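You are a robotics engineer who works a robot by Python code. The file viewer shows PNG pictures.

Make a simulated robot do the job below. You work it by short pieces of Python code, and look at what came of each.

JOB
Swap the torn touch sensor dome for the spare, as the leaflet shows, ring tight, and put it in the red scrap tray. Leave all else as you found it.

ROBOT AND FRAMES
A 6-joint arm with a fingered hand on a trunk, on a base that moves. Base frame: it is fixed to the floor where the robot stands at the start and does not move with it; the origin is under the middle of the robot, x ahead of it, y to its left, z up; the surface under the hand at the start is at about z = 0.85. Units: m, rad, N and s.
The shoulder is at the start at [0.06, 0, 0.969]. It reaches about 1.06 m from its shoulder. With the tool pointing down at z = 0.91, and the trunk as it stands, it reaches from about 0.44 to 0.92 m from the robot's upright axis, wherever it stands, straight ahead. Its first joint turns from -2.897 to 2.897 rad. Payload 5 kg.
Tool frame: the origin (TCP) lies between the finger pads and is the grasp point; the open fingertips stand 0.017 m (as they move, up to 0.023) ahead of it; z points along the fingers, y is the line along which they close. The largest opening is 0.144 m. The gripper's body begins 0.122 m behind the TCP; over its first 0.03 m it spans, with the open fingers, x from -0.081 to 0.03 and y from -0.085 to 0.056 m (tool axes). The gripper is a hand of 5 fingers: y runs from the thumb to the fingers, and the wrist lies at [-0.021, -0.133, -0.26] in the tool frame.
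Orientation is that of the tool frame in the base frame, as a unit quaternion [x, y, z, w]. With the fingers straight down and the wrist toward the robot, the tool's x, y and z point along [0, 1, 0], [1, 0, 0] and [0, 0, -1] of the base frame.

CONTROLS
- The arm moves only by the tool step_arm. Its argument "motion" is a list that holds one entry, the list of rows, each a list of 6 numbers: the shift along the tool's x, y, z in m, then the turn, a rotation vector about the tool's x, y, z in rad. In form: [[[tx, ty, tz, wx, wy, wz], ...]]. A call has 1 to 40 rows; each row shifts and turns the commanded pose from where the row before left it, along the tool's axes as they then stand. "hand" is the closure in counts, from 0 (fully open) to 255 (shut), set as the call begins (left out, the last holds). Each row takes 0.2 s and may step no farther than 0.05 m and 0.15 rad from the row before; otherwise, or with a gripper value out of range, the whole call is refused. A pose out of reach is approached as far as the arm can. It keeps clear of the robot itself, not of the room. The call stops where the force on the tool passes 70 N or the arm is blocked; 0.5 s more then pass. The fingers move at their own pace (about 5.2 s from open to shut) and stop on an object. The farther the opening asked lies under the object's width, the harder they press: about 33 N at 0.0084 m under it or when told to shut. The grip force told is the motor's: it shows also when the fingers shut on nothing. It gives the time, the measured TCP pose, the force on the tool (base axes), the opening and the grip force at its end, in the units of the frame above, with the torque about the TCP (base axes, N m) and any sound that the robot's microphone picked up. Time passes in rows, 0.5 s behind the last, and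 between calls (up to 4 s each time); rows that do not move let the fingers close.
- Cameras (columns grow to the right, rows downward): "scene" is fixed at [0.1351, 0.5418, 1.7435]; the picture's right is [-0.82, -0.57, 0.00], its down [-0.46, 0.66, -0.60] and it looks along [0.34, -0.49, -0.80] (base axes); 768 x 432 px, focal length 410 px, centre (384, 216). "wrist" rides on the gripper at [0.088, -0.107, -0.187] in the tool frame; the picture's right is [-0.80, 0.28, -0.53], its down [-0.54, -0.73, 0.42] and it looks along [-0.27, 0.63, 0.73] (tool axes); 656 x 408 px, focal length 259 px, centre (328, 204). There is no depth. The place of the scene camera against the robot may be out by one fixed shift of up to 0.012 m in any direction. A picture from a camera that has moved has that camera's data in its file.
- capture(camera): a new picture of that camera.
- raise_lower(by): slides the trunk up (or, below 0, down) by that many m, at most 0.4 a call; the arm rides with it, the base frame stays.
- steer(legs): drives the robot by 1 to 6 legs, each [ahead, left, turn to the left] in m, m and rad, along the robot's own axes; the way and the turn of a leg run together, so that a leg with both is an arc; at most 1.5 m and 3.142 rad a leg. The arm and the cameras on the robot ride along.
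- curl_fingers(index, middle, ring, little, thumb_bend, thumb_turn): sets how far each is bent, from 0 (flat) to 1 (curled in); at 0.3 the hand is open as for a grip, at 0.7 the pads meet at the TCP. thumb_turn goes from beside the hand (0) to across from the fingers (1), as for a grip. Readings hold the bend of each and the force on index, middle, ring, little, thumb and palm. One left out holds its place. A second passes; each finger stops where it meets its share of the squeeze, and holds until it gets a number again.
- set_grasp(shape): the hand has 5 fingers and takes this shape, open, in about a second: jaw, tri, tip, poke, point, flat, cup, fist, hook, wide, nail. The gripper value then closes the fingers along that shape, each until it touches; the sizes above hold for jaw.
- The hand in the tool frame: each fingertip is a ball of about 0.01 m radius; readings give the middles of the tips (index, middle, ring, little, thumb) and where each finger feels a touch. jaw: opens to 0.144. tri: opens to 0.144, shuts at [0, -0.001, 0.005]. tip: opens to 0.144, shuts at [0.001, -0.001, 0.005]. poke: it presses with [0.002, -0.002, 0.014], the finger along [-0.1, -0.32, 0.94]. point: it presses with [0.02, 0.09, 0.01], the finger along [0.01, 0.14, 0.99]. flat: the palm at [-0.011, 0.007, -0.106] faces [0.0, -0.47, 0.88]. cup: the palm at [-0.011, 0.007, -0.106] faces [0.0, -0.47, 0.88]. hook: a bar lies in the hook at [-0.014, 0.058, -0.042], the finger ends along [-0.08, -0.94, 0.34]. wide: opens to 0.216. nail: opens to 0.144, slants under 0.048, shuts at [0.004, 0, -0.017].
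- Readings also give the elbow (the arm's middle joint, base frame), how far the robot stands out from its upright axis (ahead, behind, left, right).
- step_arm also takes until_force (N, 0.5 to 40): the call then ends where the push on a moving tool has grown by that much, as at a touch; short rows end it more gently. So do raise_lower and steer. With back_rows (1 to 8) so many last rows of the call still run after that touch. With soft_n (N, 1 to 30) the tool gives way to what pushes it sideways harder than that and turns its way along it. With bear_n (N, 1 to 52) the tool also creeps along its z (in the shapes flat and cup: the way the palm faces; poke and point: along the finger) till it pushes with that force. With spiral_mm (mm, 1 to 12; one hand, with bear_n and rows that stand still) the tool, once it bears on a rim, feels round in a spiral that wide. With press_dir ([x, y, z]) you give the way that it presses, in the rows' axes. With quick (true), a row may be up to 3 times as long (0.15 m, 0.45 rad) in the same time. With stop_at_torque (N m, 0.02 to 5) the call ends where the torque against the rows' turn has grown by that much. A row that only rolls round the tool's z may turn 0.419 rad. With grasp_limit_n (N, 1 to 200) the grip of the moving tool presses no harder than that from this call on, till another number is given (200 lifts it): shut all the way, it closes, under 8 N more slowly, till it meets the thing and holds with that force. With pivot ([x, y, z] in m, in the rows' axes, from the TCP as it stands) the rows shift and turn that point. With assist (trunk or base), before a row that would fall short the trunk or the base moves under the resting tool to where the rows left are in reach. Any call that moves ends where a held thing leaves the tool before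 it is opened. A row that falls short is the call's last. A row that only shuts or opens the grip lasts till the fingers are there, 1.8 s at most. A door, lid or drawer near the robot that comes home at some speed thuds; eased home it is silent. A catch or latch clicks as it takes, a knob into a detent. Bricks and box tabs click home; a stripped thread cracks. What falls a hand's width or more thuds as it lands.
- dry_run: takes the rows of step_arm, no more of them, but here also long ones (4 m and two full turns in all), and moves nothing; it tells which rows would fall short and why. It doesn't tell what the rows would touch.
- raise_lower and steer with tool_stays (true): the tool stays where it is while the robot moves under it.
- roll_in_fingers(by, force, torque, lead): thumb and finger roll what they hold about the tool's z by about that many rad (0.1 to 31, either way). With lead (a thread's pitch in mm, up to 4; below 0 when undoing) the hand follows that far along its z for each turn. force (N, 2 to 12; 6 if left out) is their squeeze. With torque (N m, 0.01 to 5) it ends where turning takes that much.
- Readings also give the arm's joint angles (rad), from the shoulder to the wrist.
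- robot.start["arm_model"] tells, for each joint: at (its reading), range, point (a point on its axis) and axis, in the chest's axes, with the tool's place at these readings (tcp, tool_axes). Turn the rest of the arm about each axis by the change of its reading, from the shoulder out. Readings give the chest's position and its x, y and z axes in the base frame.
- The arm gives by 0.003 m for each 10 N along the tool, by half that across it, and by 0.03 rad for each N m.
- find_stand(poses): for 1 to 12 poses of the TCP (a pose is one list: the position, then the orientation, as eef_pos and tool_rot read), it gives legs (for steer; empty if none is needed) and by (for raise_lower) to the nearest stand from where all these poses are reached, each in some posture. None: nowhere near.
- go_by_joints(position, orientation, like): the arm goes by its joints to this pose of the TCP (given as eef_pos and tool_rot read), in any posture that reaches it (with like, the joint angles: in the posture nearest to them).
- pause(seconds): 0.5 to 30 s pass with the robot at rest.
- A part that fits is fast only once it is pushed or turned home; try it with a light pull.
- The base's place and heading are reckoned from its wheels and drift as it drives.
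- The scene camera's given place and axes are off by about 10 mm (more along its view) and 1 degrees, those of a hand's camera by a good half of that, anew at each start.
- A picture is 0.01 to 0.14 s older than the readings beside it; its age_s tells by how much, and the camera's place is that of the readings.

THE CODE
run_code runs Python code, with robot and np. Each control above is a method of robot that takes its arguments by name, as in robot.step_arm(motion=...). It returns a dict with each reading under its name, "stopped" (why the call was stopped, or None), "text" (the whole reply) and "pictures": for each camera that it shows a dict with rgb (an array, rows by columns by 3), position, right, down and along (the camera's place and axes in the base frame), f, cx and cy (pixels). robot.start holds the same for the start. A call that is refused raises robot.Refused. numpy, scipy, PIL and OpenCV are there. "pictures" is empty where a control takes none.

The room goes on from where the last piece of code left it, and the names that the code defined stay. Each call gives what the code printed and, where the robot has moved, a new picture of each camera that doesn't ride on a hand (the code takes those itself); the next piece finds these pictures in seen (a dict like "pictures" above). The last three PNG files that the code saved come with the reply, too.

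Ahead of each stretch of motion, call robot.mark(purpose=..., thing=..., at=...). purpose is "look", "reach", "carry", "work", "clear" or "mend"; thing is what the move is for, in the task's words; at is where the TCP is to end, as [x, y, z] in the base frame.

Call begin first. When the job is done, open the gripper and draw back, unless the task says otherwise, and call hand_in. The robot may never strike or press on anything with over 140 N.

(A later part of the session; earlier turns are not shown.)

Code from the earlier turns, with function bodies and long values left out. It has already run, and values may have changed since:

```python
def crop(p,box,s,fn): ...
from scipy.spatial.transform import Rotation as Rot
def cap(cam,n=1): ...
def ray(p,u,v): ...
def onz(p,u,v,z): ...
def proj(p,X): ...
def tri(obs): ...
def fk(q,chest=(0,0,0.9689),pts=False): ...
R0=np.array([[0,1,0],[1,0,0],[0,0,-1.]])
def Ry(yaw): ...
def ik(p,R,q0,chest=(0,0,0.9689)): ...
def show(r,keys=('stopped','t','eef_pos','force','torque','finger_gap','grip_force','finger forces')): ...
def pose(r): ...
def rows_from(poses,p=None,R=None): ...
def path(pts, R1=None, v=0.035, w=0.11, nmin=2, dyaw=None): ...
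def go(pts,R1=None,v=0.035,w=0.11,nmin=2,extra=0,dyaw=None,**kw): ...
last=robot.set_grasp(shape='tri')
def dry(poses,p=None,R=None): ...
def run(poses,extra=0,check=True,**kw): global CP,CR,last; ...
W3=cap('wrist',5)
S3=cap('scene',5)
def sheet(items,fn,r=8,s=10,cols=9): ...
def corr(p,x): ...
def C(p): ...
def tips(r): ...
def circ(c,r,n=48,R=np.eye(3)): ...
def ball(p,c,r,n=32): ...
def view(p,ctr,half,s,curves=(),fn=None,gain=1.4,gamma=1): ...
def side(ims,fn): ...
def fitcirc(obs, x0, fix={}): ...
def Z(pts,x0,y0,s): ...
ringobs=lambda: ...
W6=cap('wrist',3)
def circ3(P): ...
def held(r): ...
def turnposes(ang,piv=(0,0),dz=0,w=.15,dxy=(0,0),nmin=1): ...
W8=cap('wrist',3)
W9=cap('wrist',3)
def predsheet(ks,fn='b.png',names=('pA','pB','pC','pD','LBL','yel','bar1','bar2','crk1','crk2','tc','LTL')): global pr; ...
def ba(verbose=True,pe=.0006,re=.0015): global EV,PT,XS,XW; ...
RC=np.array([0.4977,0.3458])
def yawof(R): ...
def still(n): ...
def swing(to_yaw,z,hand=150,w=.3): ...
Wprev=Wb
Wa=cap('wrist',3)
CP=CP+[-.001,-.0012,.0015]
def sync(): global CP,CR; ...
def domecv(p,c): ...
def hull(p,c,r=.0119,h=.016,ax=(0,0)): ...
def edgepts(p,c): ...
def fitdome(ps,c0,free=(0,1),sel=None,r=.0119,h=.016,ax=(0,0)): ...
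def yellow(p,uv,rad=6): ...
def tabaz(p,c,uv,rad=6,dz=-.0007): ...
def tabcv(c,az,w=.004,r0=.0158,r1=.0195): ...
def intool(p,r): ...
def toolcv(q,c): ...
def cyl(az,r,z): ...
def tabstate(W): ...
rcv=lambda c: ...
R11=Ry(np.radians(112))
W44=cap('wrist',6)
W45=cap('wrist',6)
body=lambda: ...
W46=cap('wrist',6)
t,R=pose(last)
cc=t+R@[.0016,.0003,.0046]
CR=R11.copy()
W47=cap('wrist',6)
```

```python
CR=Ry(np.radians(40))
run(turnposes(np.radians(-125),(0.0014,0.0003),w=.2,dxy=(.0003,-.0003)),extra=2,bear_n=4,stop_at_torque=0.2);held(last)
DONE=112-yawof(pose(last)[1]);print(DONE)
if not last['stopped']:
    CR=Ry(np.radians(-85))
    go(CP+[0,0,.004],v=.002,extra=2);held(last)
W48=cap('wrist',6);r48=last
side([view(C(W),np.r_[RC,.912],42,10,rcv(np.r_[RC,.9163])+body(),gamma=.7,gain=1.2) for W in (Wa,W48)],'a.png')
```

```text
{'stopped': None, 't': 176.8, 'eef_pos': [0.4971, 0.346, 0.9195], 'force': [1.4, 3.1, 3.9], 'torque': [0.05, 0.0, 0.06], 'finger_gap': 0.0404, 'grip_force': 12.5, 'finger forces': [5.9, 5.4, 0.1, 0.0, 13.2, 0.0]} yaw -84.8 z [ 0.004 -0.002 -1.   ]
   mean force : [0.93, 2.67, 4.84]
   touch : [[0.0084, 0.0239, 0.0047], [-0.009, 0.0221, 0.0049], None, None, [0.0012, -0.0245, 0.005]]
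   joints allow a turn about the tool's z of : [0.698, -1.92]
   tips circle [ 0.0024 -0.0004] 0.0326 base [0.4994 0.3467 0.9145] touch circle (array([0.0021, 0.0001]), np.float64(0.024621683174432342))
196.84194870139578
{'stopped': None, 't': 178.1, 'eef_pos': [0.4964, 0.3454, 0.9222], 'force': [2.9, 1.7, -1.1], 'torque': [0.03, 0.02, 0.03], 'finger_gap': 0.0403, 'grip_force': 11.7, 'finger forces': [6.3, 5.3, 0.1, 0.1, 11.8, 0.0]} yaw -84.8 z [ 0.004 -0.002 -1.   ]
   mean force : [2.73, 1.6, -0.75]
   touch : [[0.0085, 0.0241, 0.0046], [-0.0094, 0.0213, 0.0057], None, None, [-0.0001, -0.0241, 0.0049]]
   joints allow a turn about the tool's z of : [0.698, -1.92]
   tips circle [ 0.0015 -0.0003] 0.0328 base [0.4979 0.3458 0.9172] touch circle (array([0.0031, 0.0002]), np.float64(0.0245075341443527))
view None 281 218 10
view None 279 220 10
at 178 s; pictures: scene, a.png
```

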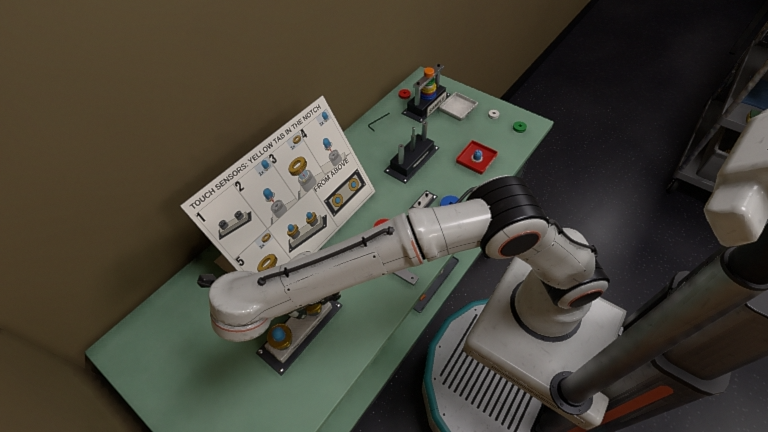

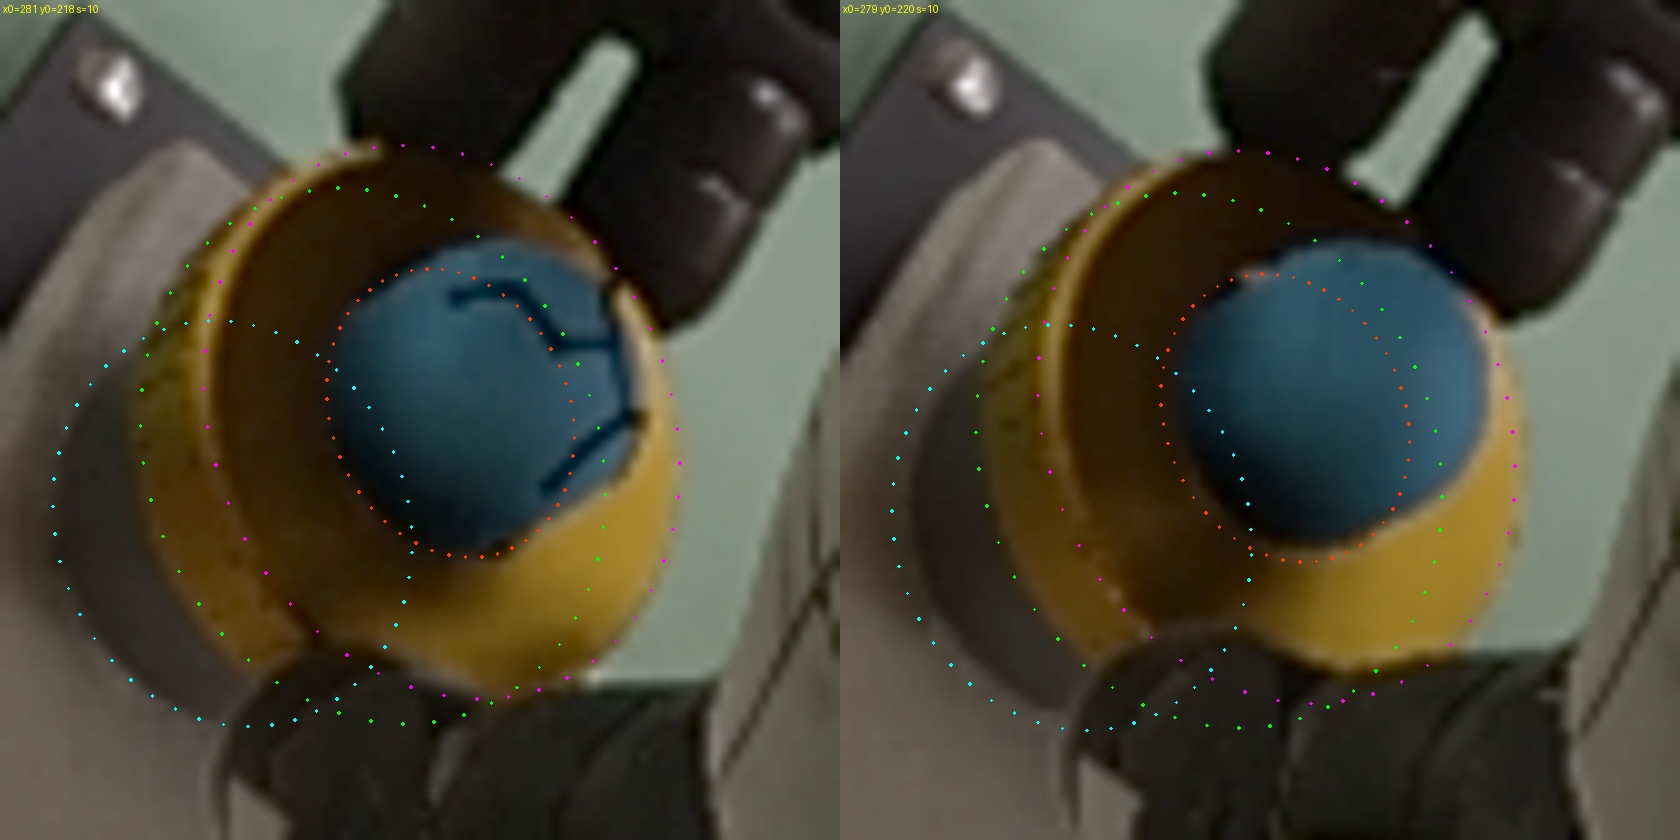

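```python
def stroke(z,tq=0.2,grip=15):
    global CR,CP,DONE,Wc,Wd
    swing(110,z)
    run([],extra=1,hand=255,grasp_limit_n=grip);held(last)
    Wc=cap('wrist',4)
    y0=yawof(pose(last)[1])
    run(turnposes(np.radians(-195),(0.0012,0.0003),w=.22,dxy=(0,-.0005)),extra=1,bear_n=3,stop_at_torque=tq);held(last)
    DONE+=y0-yawof(pose(last)[1]);print('DONE',DONE)
    if not last['stopped']: CR=Ry(np.radians(-85));CP=CP-[0,0,.001]
    Wd=cap('wrist',4)
    side([view(C(W),np.r_[RC,.912],36,6,rcv(np.r_[RC,.912])+body(),gamma=.7,gain=1.2) for W in (W9,Wc,W6,Wd)],'a.png')
CP=np.array([.4965,.3455,.9228])
stroke(0.9165)
```

```text
{'stopped': None, 't': 183.3, 'eef_pos': [0.498, 0.3444, 0.9175], 'force': [-0.2, -0.9, 0.0], 'torque': [-0.01, 0.02, 0.01], 'finger_gap': 0.06, 'grip_force': 0.1, 'finger forces': [0.1, 0.0, 0.0, 0.0, 0.0, 0.0]} yaw 110.3 z [ 0.004  0.009 -1.   ]
   joints allow a turn about the tool's z of : [1.047, -0.698]
{'stopped': None, 't': 185.0, 'eef_pos': [0.4986, 0.3451, 0.916], 'force': [-0.3, 0.7, 1.4], 'torque': [0.03, 0.05, 0.0], 'finger_gap': 0.0427, 'grip_force': 15.2, 'finger forces': [6.2, 7.5, 0.1, 0.0, 12.8, 0.0]} yaw 110.0 z [-0.001  0.006 -1.   ]
   mean force : [-0.03, 0.29, 0.0]
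   touch : [[0.0105, 0.022, 0.0052], [-0.0115, 0.0226, 0.0051], None, None, [-0.0009, -0.0243, 0.0042]]
   joints allow a turn about the tool's z of : [1.047, -0.698]
   tips circle [ 0.0009 -0.0004] 0.0327 base [0.4979 0.3444 0.911 ] touch circle (array([-0.0011,  0.0003]), np.float64(0.024603494087272127))
{'stopped': None, 't': 189.0, 'eef_pos': [0.4976, 0.3445, 0.9151], 'force': [5.4, 2.0, 3.3], 'torque': [0.01, 0.02, 0.07], 'finger_gap': 0.0416, 'grip_force': 15.2, 'finger forces': [6.5, 7.6, 0.0, 0.0, 15.3, 0.0]} yaw -84.8 z [ 0.004  0.006 -1.   ]
   touch : [[0.0112, 0.021, 0.0049], [-0.0095, 0.0228, 0.0047], None, None, [-0.0005, -0.0266, 0.0048]]
   joints allow a turn about the tool's z of : [1.745, -1.92]
   tips circle [-0.0002 -0.0008] 0.0327 base [0.4973 0.3453 0.9101] touch circle (array([-0.0012, -0.0012]), np.float64(0.025408370032856637))
DONE 391.71898872683454
view None 290 221 6
view None 291 225 6
view None 290 221 6
view None 291 224 6
at 189 s; pictures: scene, a.png
```

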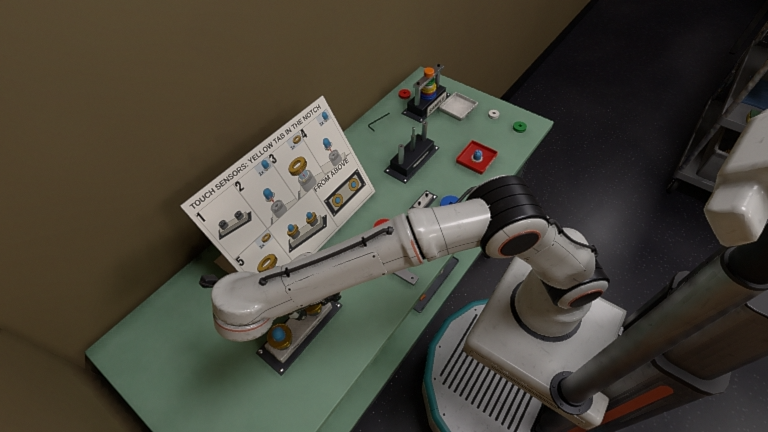

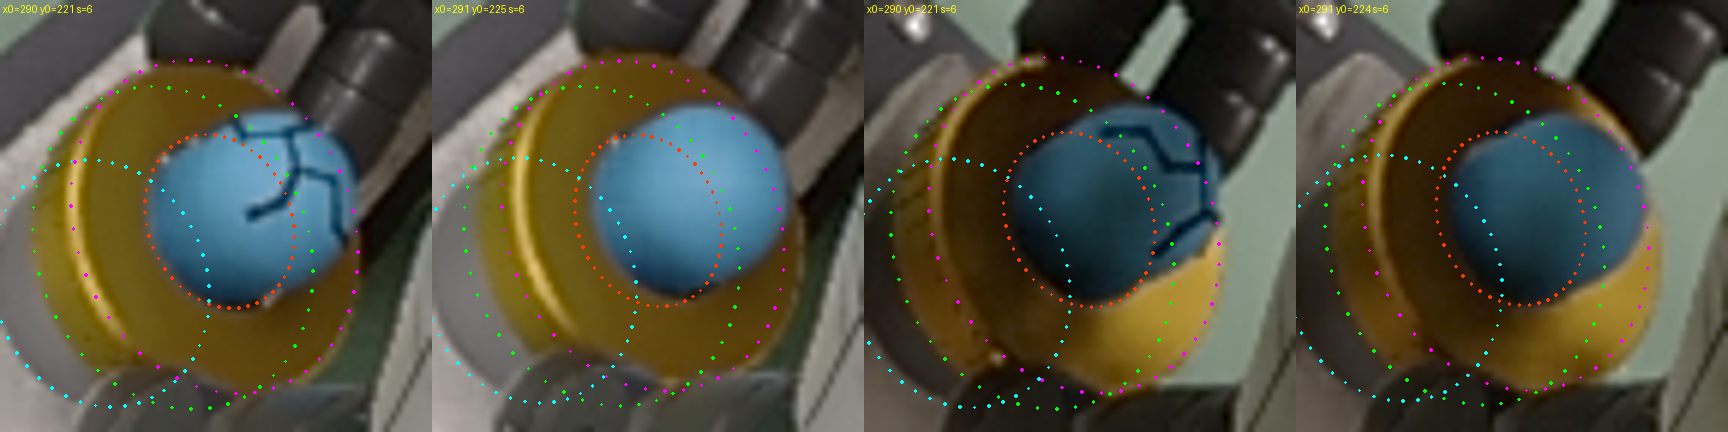

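```python
CP=CP-[.0008,.0003,0]
stroke(0.9155)
if not last['stopped']:
    CP=CP-np.r_[np.array(last['force'][:2])*.00015,0]
    stroke(0.9145)
```

```text
{'stopped': None, 't': 195.1, 'eef_pos': [0.495, 0.3445, 0.9153], 'force': [0.4, -0.1, -0.1], 'torque': [0.01, 0.04, 0.0], 'finger_gap': 0.0599, 'grip_force': 0.0, 'finger forces': [0.0, 0.1, 0.0, 0.0, 0.1, 0.1]} yaw 109.9 z [ 0.001  0.004 -1.   ]
   joints allow a turn about the tool's z of : [1.047, -0.698]
{'stopped': None, 't': 197.0, 'eef_pos': [0.4959, 0.345, 0.9139], 'force': [-1.0, -0.1, 0.3], 'torque': [-0.02, -0.02, 0.03], 'finger_gap': 0.0414, 'grip_force': 15.4, 'finger forces': [6.2, 5.6, 0.0, 0.0, 13.1, 0.0]} yaw 109.9 z [-0.     0.002 -1.   ]
   mean force : [-0.13, 0.3, 0.27]
   touch : [[0.0095, 0.021, 0.0065], [-0.0089, 0.0244, 0.0055], None, None, [0.0, -0.0234, 0.004]]
   joints allow a turn about the tool's z of : [1.047, -0.698]
   tips circle [-0.0028 -0.0001] 0.0323 base [0.4985 0.3458 0.9089] touch circle (array([-0.0038,  0.0006]), np.float64(0.024320325309374374))
{'stopped': None, 't': 200.9, 'eef_pos': [0.4982, 0.3458, 0.9124], 'force': [10.6, 2.1, 4.1], 'torque': [0.09, -0.1, 0.04], 'finger_gap': 0.0404, 'grip_force': 15.0, 'finger forces': [11.4, 6.1, 0.0, 0.0, 14.3, 0.0]} yaw -85.0 z [ 0.01   0.006 -1.   ]
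   touch : [[0.0099, 0.0224, 0.0065], [-0.0081, 0.0226, 0.0049], None, None, [0.0006, -0.0236, 0.0035]]
   joints allow a turn about the tool's z of : [1.745, -1.92]
   tips circle [-0.001  -0.0002] 0.0326 base [0.4972 0.346  0.9074] touch circle (array([0.0007, 0.0003]), np.float64(0.023929320518356775))
DONE 586.5965938554165
view None 290 221 6
view None 294 227 6
view None 290 221 6
view None 292 224 6
{'stopped': None, 't': 207.1, 'eef_pos': [0.4952, 0.3442, 0.9127], 'force': [-0.7, -0.1, 0.0], 'torque': [0.02, 0.02, -0.01], 'finger_gap': 0.0599, 'grip_force': 0.0, 'finger forces': [0.0, 0.1, 0.0, 0.0, 0.0, 0.0]} yaw 110.1 z [ 0.003  0.007 -1.   ]
   joints allow a turn about the tool's z of : [1.047, -0.698]
{'stopped': None, 't': 208.8, 'eef_pos': [0.4952, 0.3447, 0.9123], 'force': [-0.3, -0.2, -0.4], 'torque': [0.02, 0.01, -0.06], 'finger_gap': 0.0412, 'grip_force': 14.9, 'finger forces': [6.3, 7.0, 0.1, 0.0, 13.4, 0.0]} yaw 109.8 z [ 0.001  0.004 -1.   ]
   mean force : [-0.22, 0.26, 0.03]
   touch : [[0.0096, 0.021, 0.0054], [-0.0103, 0.0232, 0.0048], None, None, [-0.0015, -0.0241, 0.0044]]
   joints allow a turn about the tool's z of : [1.047, -0.698]
   tips circle [-0.0037 -0.0002] 0.0324 base [0.4988 0.3458 0.9073] touch circle (array([-0.0028,  0.0001]), np.float64(0.024264414244909913))
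{'stopped': None, 't': 212.6, 'eef_pos': [0.4971, 0.3443, 0.9119], 'force': [12.3, 7.5, 2.9], 'torque': [0.06, -0.06, 0.06], 'finger_gap': 0.0406, 'grip_force': 14.8, 'finger forces': [7.4, 4.1, 0.0, 0.0, 17.5, 0.0]} yaw -84.6 z [ 0.012  0.005 -1.   ]
   touch : [[0.011, 0.0222, 0.0062], [-0.0105, 0.0222, 0.0049], None, None, [0.0032, -0.024, 0.0038]]
   joints allow a turn about the tool's z of : [1.745, -1.92]
   tips circle [-0.0014  0.0002] 0.0322 base [0.4957 0.344  0.9069] touch circle (array([0.0002, 0.0003]), np.float64(0.02443522001600481))
DONE 781.0186075139754
view None 290 221 6
view None 297 226 6
view None 290 221 6
view None 291 224 6
at 213 s; pictures: scene, a.png
```

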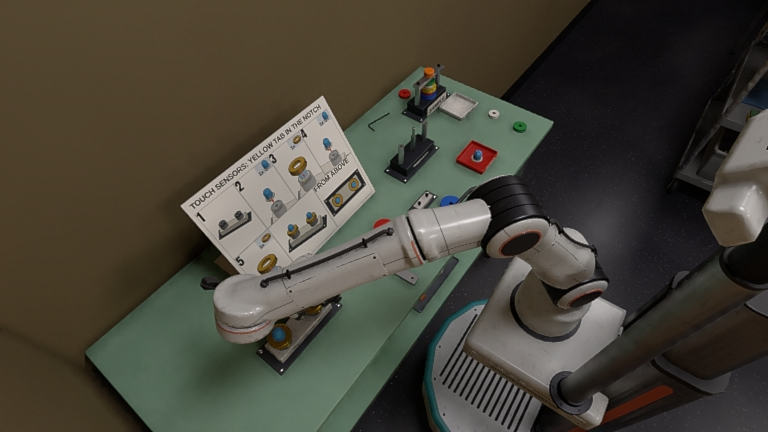

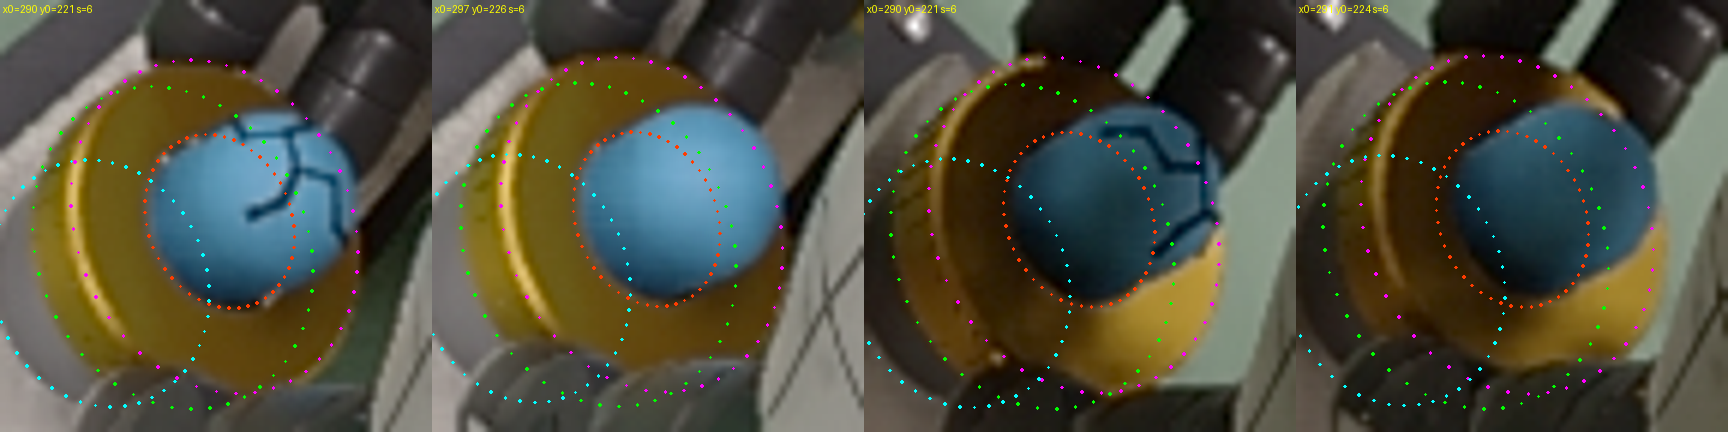

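```python
def stroke(z,tq=0.2,grip=15,w=.22):
    global CR,CP,DONE,Wc,Wd
    run([],extra=1,hand=150);sync()
    R1=Ry(np.radians(110));tgt=np.r_[RC,z]-R1@[.0008,0.0003,0]
    P=path([tgt],dyaw=np.radians(110-yawof(CR)),w=.3);e=Rot.from_matrix(R1@P[-1][1].T).as_rotvec()
    run([(p,Rot.from_rotvec(e*(i+1)/len(P)).as_matrix()@R) for i,(p,R) in enumerate(P)]);p1=pose(last)[0]
    run([],extra=1,hand=255,grasp_limit_n=grip);held(last)
    CP=(CP+p1+pose(last)[0])/3
    Wc=cap('wrist',4);y0=yawof(pose(last)[1])
    piv=(CR.T@(np.r_[RC,CP[2]]-CP))[:2];print('pivot',piv)
    run(turnposes(np.radians(-195),piv,w=w,dz=-.0012,dxy=(.0005,0)),extra=1,stop_at_torque=tq);held(last)
    DONE+=y0-yawof(pose(last)[1]);print('DONE',DONE)
    Wd=cap('wrist',4)
    side([view(C(W),np.r_[RC,.912],36,6,rcv(np.r_[RC,.912])+body(),gamma=.7,gain=1.2) for W in (W9,Wc,W6,Wd)],'a.png')
stroke(0.9135,grip=22)
```

```text
{'stopped': None, 't': 214.9, 'eef_pos': [0.4971, 0.3475, 0.9123], 'force': [0.1, -0.4, 0.7], 'torque': [0.02, -0.01, -0.03], 'finger_gap': 0.0588, 'grip_force': 0.1, 'finger forces': [0.0, 0.0, 0.0, 0.0, 0.0, 0.0]} yaw -84.7 z [ 0.016  0.007 -1.   ]
   mean force : [0.43, -0.15, 0.04]
   joints allow a turn about the tool's z of : [0.873, -1.92]
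{'stopped': None, 't': 218.7, 'eef_pos': [0.4933, 0.342, 0.9097], 'force': [-0.8, -0.2, -0.3], 'torque': [0.03, -0.02, -0.01], 'finger_gap': 0.0589, 'grip_force': 0.1, 'finger forces': [0.1, 0.0, 0.0, 0.0, 0.0, 0.1]} yaw 109.9 z [-0.01  0.   -1.  ]
   joints allow a turn about the tool's z of : [1.047, -0.698]
{'stopped': None, 't': 220.4, 'eef_pos': [0.4929, 0.3422, 0.9095], 'force': [-1.3, 0.4, 0.1], 'torque': [0.07, -0.01, 0.01], 'finger_gap': 0.0415, 'grip_force': 22.0, 'finger forces': [9.4, 10.2, 0.0, 0.0, 18.4, 0.0]} yaw 109.8 z [-0.016 -0.003 -1.   ]
   mean force : [-0.86, 0.45, 0.05]
   touch : [[0.0079, 0.0211, 0.0045], [-0.0108, 0.0255, 0.0042], None, None, [-0.0013, -0.023, 0.0042]]
   joints allow a turn about the tool's z of : [1.047, -0.698]
   tips circle [-0.0065  0.001 ] 0.0326 base [0.4986 0.3454 0.9044] touch circle (array([-0.0067,  0.0011]), np.float64(0.024718815799390483))
pivot [-0.0035  0.0014]
{'stopped': None, 't': 224.5, 'eef_pos': [0.5025, 0.3464, 0.9088], 'force': [5.9, 3.2, -0.1], 'torque': [0.05, -0.06, 0.02], 'finger_gap': 0.0405, 'grip_force': 21.7, 'finger forces': [10.0, 9.6, 0.1, 0.1, 21.3, 0.1]} yaw -85.3 z [-0.006 -0.002 -1.   ]
   touch : [[0.0079, 0.0206, 0.0067], [-0.0094, 0.026, 0.0049], None, None, [0.0, -0.0234, 0.0036]]
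   joints allow a turn about the tool's z of : [0.698, -1.92]
   tips circle [-0.0086  0.0004] 0.0328 base [0.494  0.3453 0.9039] touch circle (array([-0.0078,  0.0007]), np.float64(0.025340599644116533))
DONE 976.126898821545
view None 290 221 6
view None 300 225 6
view None 290 221 6
view None 300 225 6
at 225 s; pictures: scene, a.png
```

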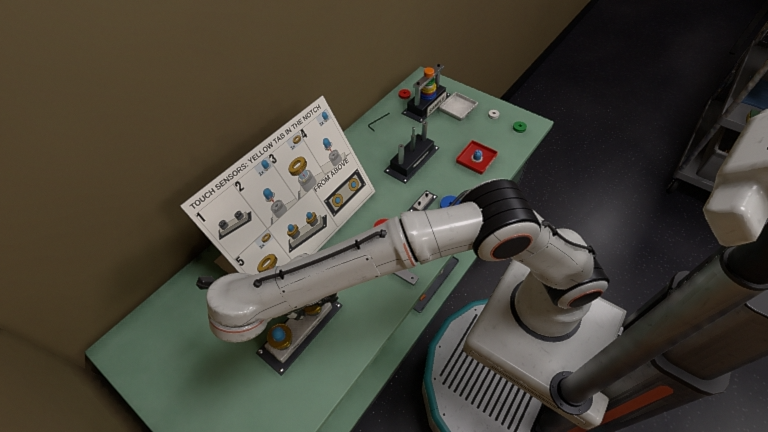

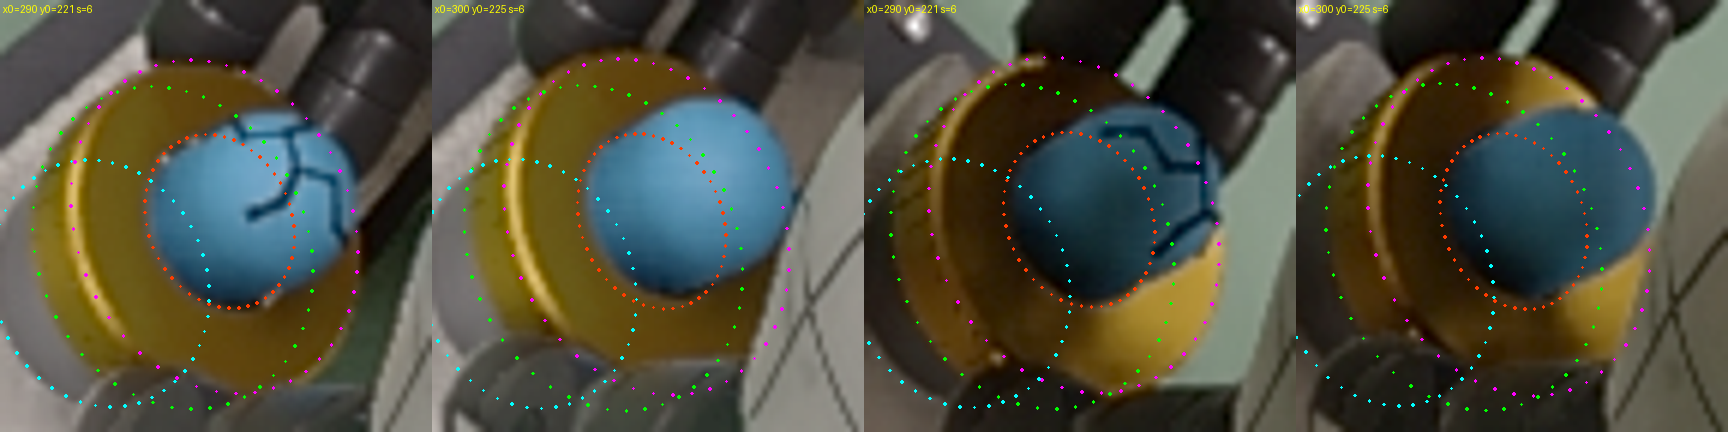

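```python
CP=CP+[-.0012,-.0006,-.0013];CR=Rot.from_rotvec([0,.010,0]).as_matrix()@CR;print(CR[:,2])
R1=Ry(np.radians(110));tgt=np.r_[RC,.9125]-R1@[.0005,0.0003,0]
P=path([tgt],dyaw=np.radians(110-yawof(CR)),w=.3);e=Rot.from_matrix(R1@P[-1][1].T).as_rotvec()
run(still(3)+[(p,Rot.from_rotvec(e*(i+1)/len(P)).as_matrix()@R) for i,(p,R) in enumerate(P)],hand=150);print(CP)
```

```text
[-0.01 -0.   -1.  ]
{'stopped': None, 't': 230.6, 'eef_pos': [0.498, 0.3444, 0.9117], 'force': [0.6, 0.2, 0.7], 'torque': [0.01, 0.0, 0.0], 'finger_gap': 0.0596, 'grip_force': 0.1, 'finger forces': [0.1, 0.1, 0.0, 0.1, 0.0, 0.0]} yaw 109.7 z [-0.004 -0.001 -1.   ]
   joints allow a turn about the tool's z of : [1.047, -0.698]
[0.4983 0.3457 0.9125]
at 231 s; pictures: scene
```

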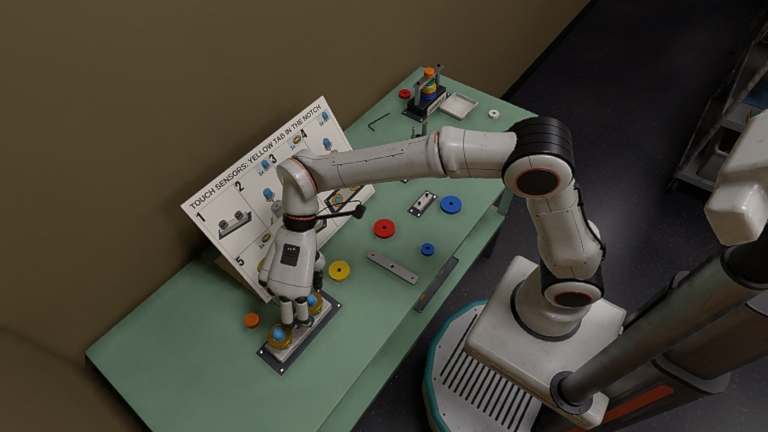

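```python
run([],extra=2,hand=255,grasp_limit_n=28);held(last)
Wc=cap('wrist',4);y0=yawof(pose(last)[1])
run(turnposes(np.radians(-190),(0.0003,0.0005),w=.09,dz=-.0008),stop_at_torque=0.25);held(last)
print('turned',y0-yawof(pose(last)[1]),'total',DONE+y0-yawof(pose(last)[1]))
Wd=cap('wrist',4)
side([view(C(W),np.r_[RC,.912],36,6,rcv(np.r_[RC,.912])+body(),gamma=.7,gain=1.2) for W in (W9,Wc,W8,Wd)],'a.png')
```

```text
{'stopped': None, 't': 232.3, 'eef_pos': [0.4976, 0.3449, 0.9114], 'force': [-1.2, 0.8, -0.5], 'torque': [0.03, 0.01, -0.02], 'finger_gap': 0.039, 'grip_force': 20.1, 'finger forces': [11.2, 13.6, 0.1, 0.0, 23.4, 0.1]} yaw 109.7 z [-0.01  -0.002 -1.   ]
   mean force : [-0.34, 0.98, 0.33]
   touch : [[0.0106, 0.0223, 0.0056], [-0.0114, 0.0219, 0.0061], None, None, [-0.0006, -0.0257, 0.0039]]
   joints allow a turn about the tool's z of : [1.047, -0.698]
   tips circle [-0.0009 -0.0008] 0.0322 base [0.4987 0.3445 0.9064] touch circle (array([ 0.    , -0.0005]), np.float64(0.02517139872820074))
{'stopped': 'stopped in row 22: the torque grew by the amount asked; the commanded pose is now the measured one', 't': 237.5, 'eef_pos': [0.4986, 0.3473, 0.911], 'force': [-0.3, 1.2, -0.1], 'torque': [-0.01, -0.07, 0.21], 'finger_gap': 0.0367, 'grip_force': 28.1, 'finger forces': [12.1, 14.9, 0.1, 0.1, 25.5, 0.0]} yaw 3.2 z [ 0.003  0.    -1.   ]
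   touch : [[0.0096, 0.0212, 0.0055], [-0.0099, 0.0225, 0.0062], None, None, [-0.0044, -0.0253, 0.0039]]
   joints allow a turn about the tool's z of : [2.269, -0.349]
   stopped in row 22 : the torque grew by the amount asked; the commanded pose is now the measured one
   tips circle [-0.0038 -0.0007] 0.0323 base [0.4981 0.3434 0.906 ] touch circle (array([-0.0017, -0.0008]), np.float64(0.024684718590819162))
turned 106.45599127570958 total 1082.5828900972547
view None 290 221 6
view None 294 224 6
view None 291 220 6
view None 293 224 6
at 237 s; pictures: scene, a.png
```

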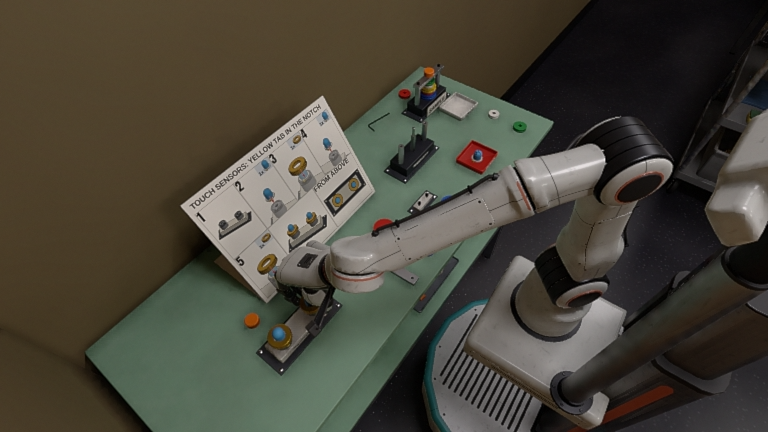

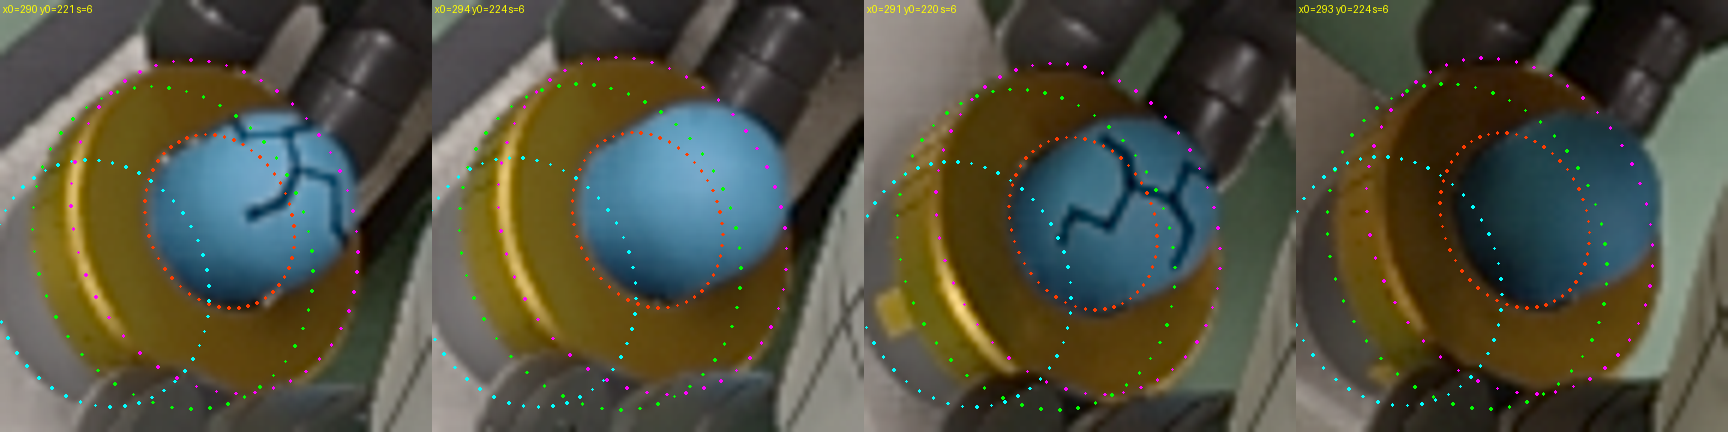

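```python
for i in range(8):
    run(turnposes(-0.06,(-0.001,0),w=.03));
    if 'sound' in last['text'].lower() or last['torque'][2]>=0.48 or last['stopped']: break
print(last['text'])
```

```text
{'stopped': None, 't': 238.3, 'eef_pos': [0.4986, 0.3472, 0.9108], 'force': [1.6, 2.3, 0.5], 'torque': [-0.03, -0.07, 0.35], 'finger_gap': 0.0373, 'grip_force': 28.1, 'finger forces': [13.2, 13.8, 0.0, 0.0, 25.6, 0.0]} yaw 0.5 z [ 0.004  0.001 -1.   ]
   touch : [[0.0102, 0.0211, 0.004], [-0.0086, 0.0229, 0.006], None, None, [-0.0016, -0.0247, 0.0043]]
   joints allow a turn about the tool's z of : [2.269, -0.524]
{'stopped': None, 't': 239.1, 'eef_pos': [0.4984, 0.347, 0.9106], 'force': [0.6, 0.8, 0.6], 'torque': [0.02, -0.07, 0.36], 'finger_gap': 0.0376, 'grip_force': 27.7, 'finger forces': [15.6, 14.6, 0.0, 0.0, 26.1, 0.0]} yaw -3.0 z [ 0.     0.008 -1.   ]
   touch : [[0.0097, 0.0208, 0.0045], [-0.0087, 0.0234, 0.0059], None, None, [-0.0011, -0.0246, 0.0037]]
   joints allow a turn about the tool's z of : [2.269, -0.524]
{'stopped': None, 't': 239.8, 'eef_pos': [0.4987, 0.3473, 0.9106], 'force': [-0.1, 1.2, -0.6], 'torque': [-0.02, -0.09, 0.38], 'finger_gap': 0.0377, 'grip_force': 28.3, 'finger forces': [16.3, 15.2, 0.0, 0.0, 26.2, 0.0]} yaw -6.5 z [-0.001 -0.001 -1.   ]
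   touch : [[0.0085, 0.0212, 0.0049], [-0.0091, 0.0235, 0.0062], None, None, [-0.0006, -0.0241, 0.0038]]
   joints allow a turn about the tool's z of : [2.094, -0.524]
{'stopped': None, 't': 240.4, 'eef_pos': [0.4981, 0.3476, 0.9114], 'force': [2.7, 3.5, 0.2], 'torque': [-0.01, -0.09, 0.48], 'finger_gap': 0.0377, 'grip_force': 27.9, 'finger forces': [16.2, 16.2, 0.0, 0.0, 26.4, 0.1]} yaw -9.5 z [ 0.003 -0.    -1.   ]
   touch : [[0.009, 0.0215, 0.0051], [-0.0089, 0.0242, 0.0058], None, None, [-0.0005, -0.0237, 0.0042]]
   joints allow a turn about the tool's z of : [2.094, -0.698]
t: 240.4
eef_pos: [0.4981, 0.3476, 0.9114]
tool_rot: [0.763, 0.646, 0.001, 0.001]
force: [2.7, 3.5, 0.2]
torque: [-0.01, -0.09, 0.48]
finger_gap: 0.0377
grip_force: 27.9
shape: tri
bend: [0.6, 0.59, 1.0, 1.0, 0.6, 1.0]
finger forces: [16.2, 16.2, 0.0, 0.0, 26.4, 0.1]
fingertips: [[0.0127, 0.0271, 0.0052], [-0.0138, 0.0307, 0.006], [-0.0359, -0.0059, -0.0933], [-0.0525, -0.0078, -0.1008], [-0.0024, -0.0326, 0.0039]]
touch: [[0.009, 0.0215, 0.0051], [-0.0089, 0.0242, 0.0058], -, -, [-0.0005, -0.0237, 0.0042]]
joint angles: [-0.855, 0.099, 0.0, 1.929, -1.005, 1.03, 1.157]
elbow: [0.1093, 0.0548, 1.3168]
joints allow a turn about the tool's z of: [2.094, -0.698]
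trunk travel left (down, up): [-0.378, 0.212]
robot x, y, heading: [0.0047, -0.0015, 0.002]
stands out: [0.579, 0.319, 0.473, 0.319]
chest position: [0.0007, 0.0019, 0.9694]
chest axes: [[1.0, 0.0001, -0.0007], [-0.0001, 1.0, -0.0016], [0.0007, 0.0016, 1.0]]
at 240 s; pictures: scene
```

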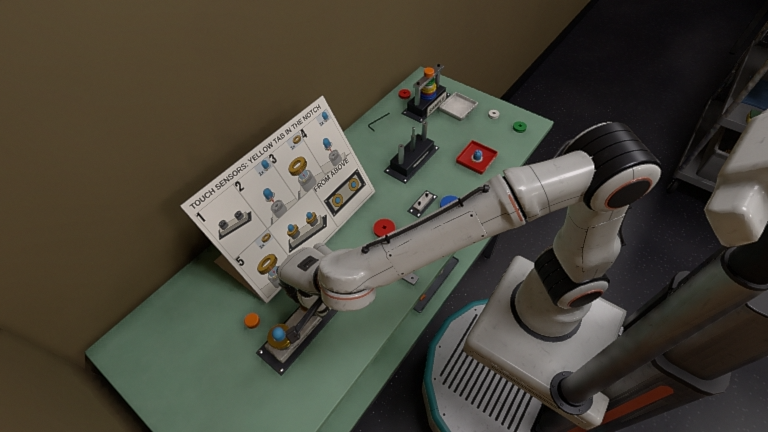

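```python
run(turnposes(-0.06,(-0.001,0),w=.03,dxy=(.0002,.0003)));print([l for l in last['text'].split('\n') if 'sound' in l.lower() or 'heard' in l.lower()])
```

```text
{'stopped': None, 't': 241.2, 'eef_pos': [0.4986, 0.348, 0.9112], 'force': [2.8, 3.4, 0.1], 'torque': [0.03, -0.1, 0.59], 'finger_gap': 0.0372, 'grip_force': 28.3, 'finger forces': [16.5, 16.3, 0.0, 0.0, 26.0, 0.0]} yaw -12.9 z [ 0.002  0.001 -1.   ]
   touch : [[0.0092, 0.0211, 0.0048], [-0.0092, 0.0237, 0.006], None, None, [-0.0022, -0.0246, 0.0039]]
   joints allow a turn about the tool's z of : [2.094, -0.698]
[]
at 241 s; pictures: scene
```

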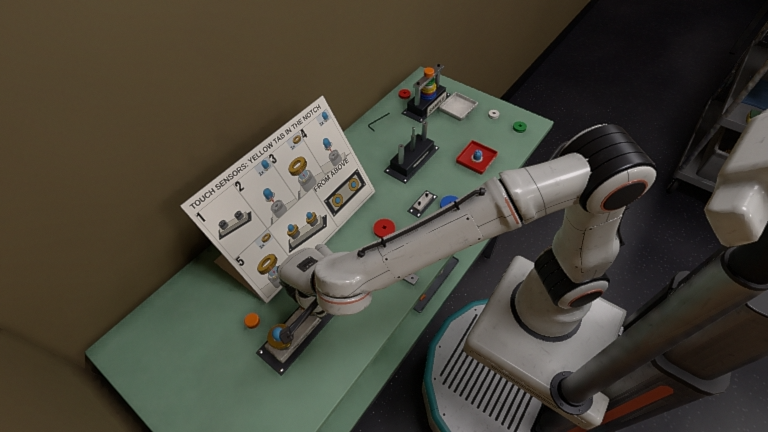

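```python
robot.mark(purpose='clear',thing='ring',at=[0.48,0.31,1.03])
run(still(4)+path([np.r_[RC,1.0],[0.48,0.31,1.03]],R0,v=.025),hand=110);print(last['text'])
WF=cap('wrist',8);SF=cap('scene',8)
mid=np.array([.5,.394,.905])
side([view(C(W),mid,75,6,[],gamma=.7,gain=1.2) for W in (W3,WF)],'a.png')
side([view(C(W),mid,45,9,[],gamma=.8,gain=1.2) for W in (S3,SF)],'b.png')
side([view(C(W),(465,130),60,7,[],gamma=.8,gain=1.2) for W in (S3,SF)],'c.png')
```

```text
{'stopped': None, 't': 245.6, 'eef_pos': [0.4789, 0.3085, 1.0311], 'force': [-0.2, 0.0, 0.0], 'torque': [0.01, 0.01, -0.01], 'finger_gap': 0.0812, 'grip_force': 0.0, 'finger forces': [0.1, 0.1, 0.0, 0.0, 0.0, 0.0]} yaw 0.2 z [-0.001  0.004 -1.   ]
   joints allow a turn about the tool's z of : [1.571, -2.618]
t: 245.6
eef_pos: [0.4789, 0.3085, 1.0311]
tool_rot: [0.706, 0.708, 0.001, -0.002]
force: [-0.2, 0.0, 0.0]
torque: [0.01, 0.01, -0.01]
finger_gap: 0.0812
grip_force: 0.0
shape: tri
bend: [0.47, 0.47, 0.95, 0.96, 0.48, 1.0]
finger forces: [0.1, 0.1, 0.0, 0.0, 0.0, 0.0]
fingertips: [[0.0119, 0.0512, 0.0059], [-0.0121, 0.0517, 0.0062], [-0.0354, -0.0103, -0.0788], [-0.0512, -0.0122, -0.0884], [-0.0001, -0.0533, 0.0032]]
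joint angles: [-0.785, -0.127, 0.0, 1.873, -0.845, 1.143, 0.682]
elbow: [0.0589, -0.0066, 1.324]
joints allow a turn about the tool's z of: [1.571, -2.618]
trunk travel left (down, up): [-0.378, 0.212]
robot x, y, heading: [0.0047, -0.0015, 0.002]
stands out: [0.577, 0.319, 0.414, 0.319]
chest position: [0.0007, -0.0005, 0.9691]
chest axes: [[1.0, 0.0, -0.0003], [0.0, 1.0, -0.001], [0.0003, 0.001, 1.0]]
view None 145 163 6
view None 146 165 6
view None 250 274 9
view None 250 274 9
view None 405 70 7
view None 405 70 7
at 246 s; pictures: scene, a.png, b.png, c.png
```

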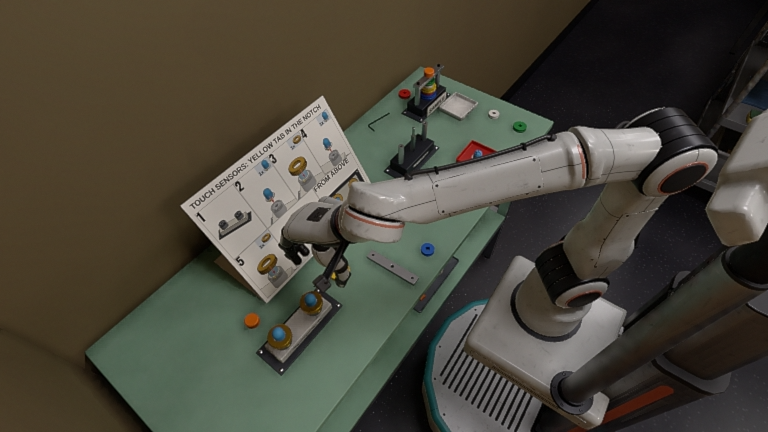

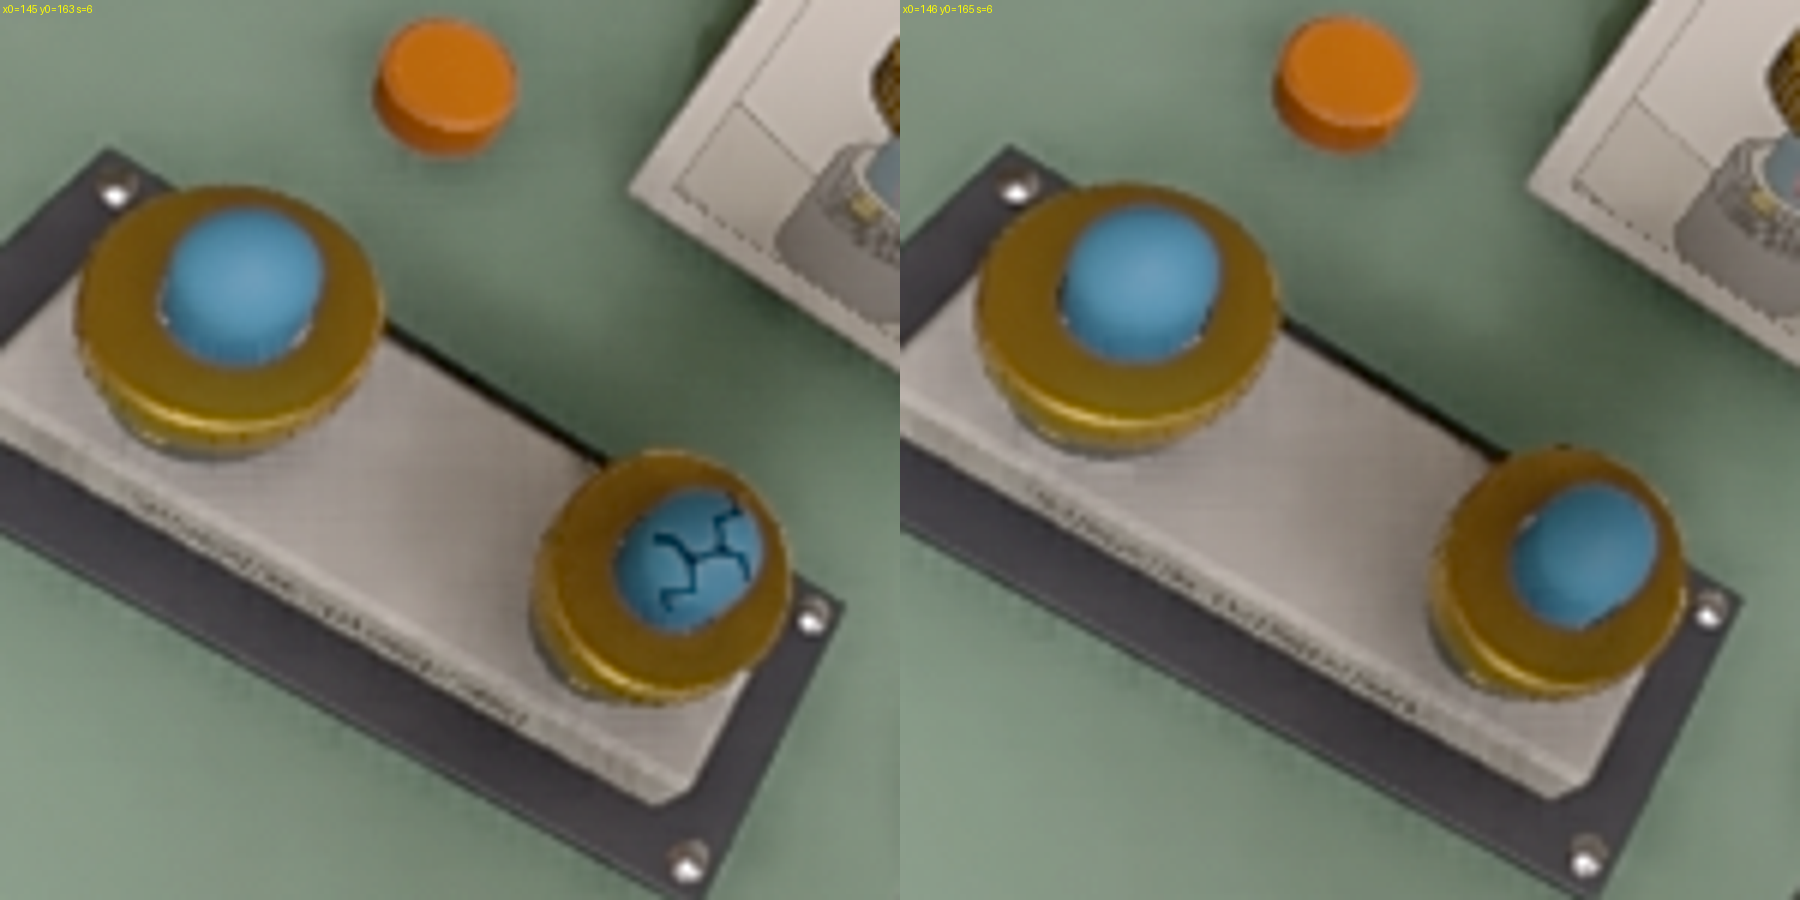

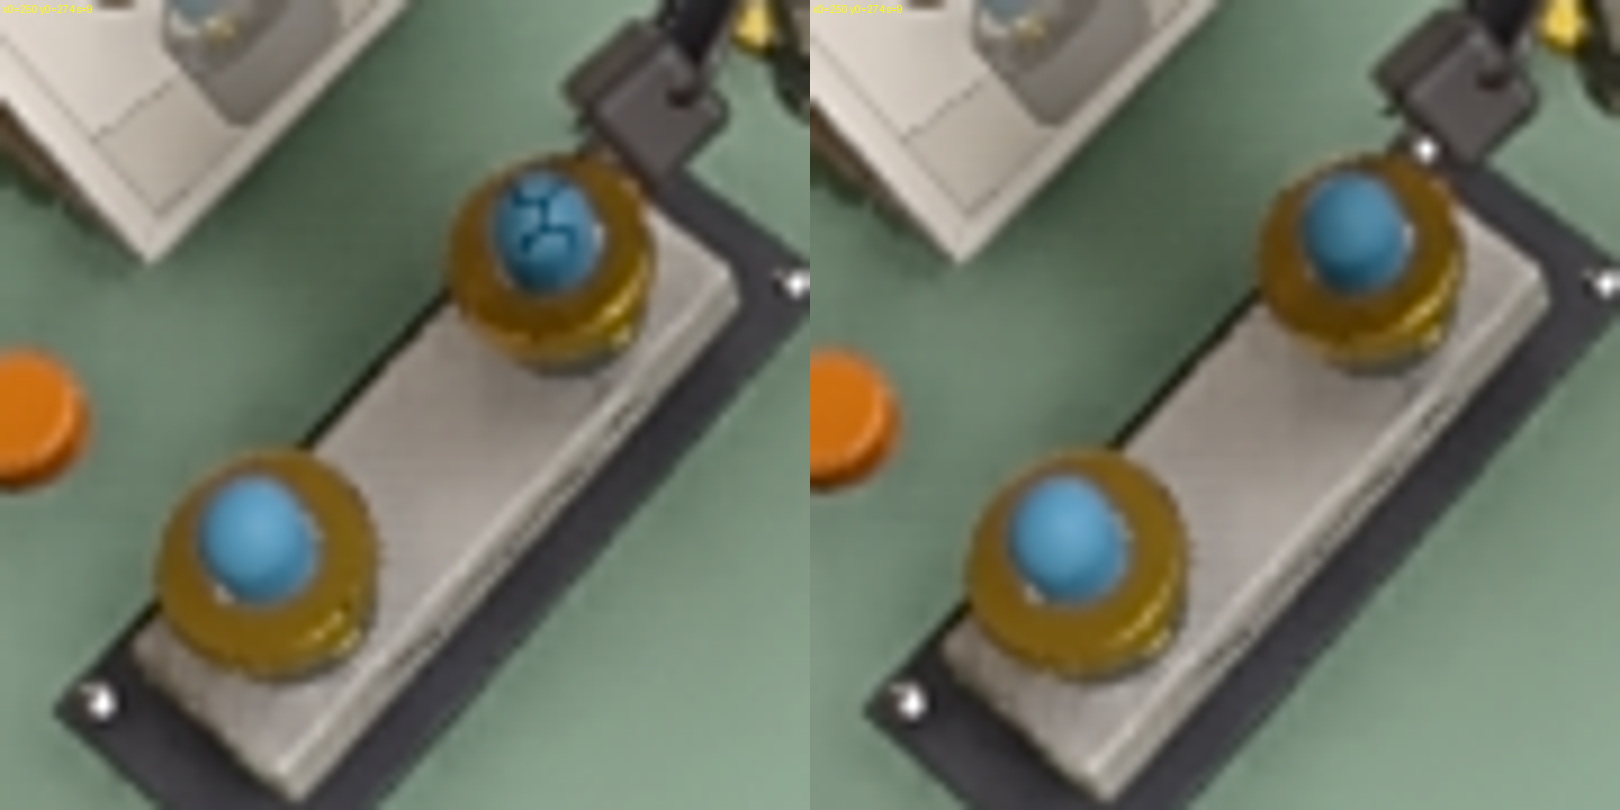

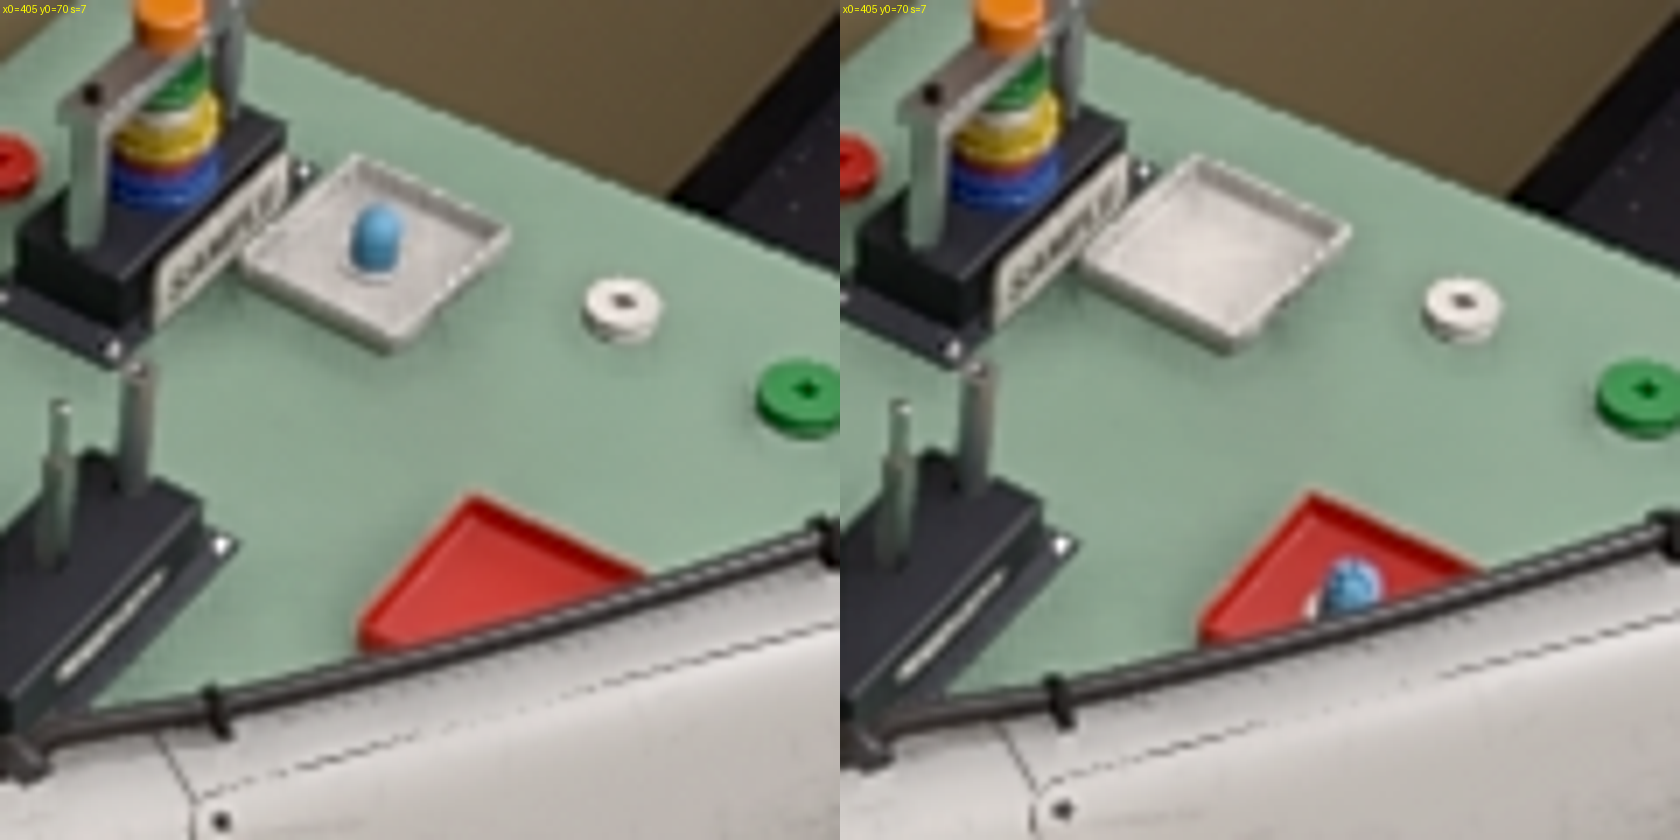

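Request:
hand_in()

```text
Handed in.
```

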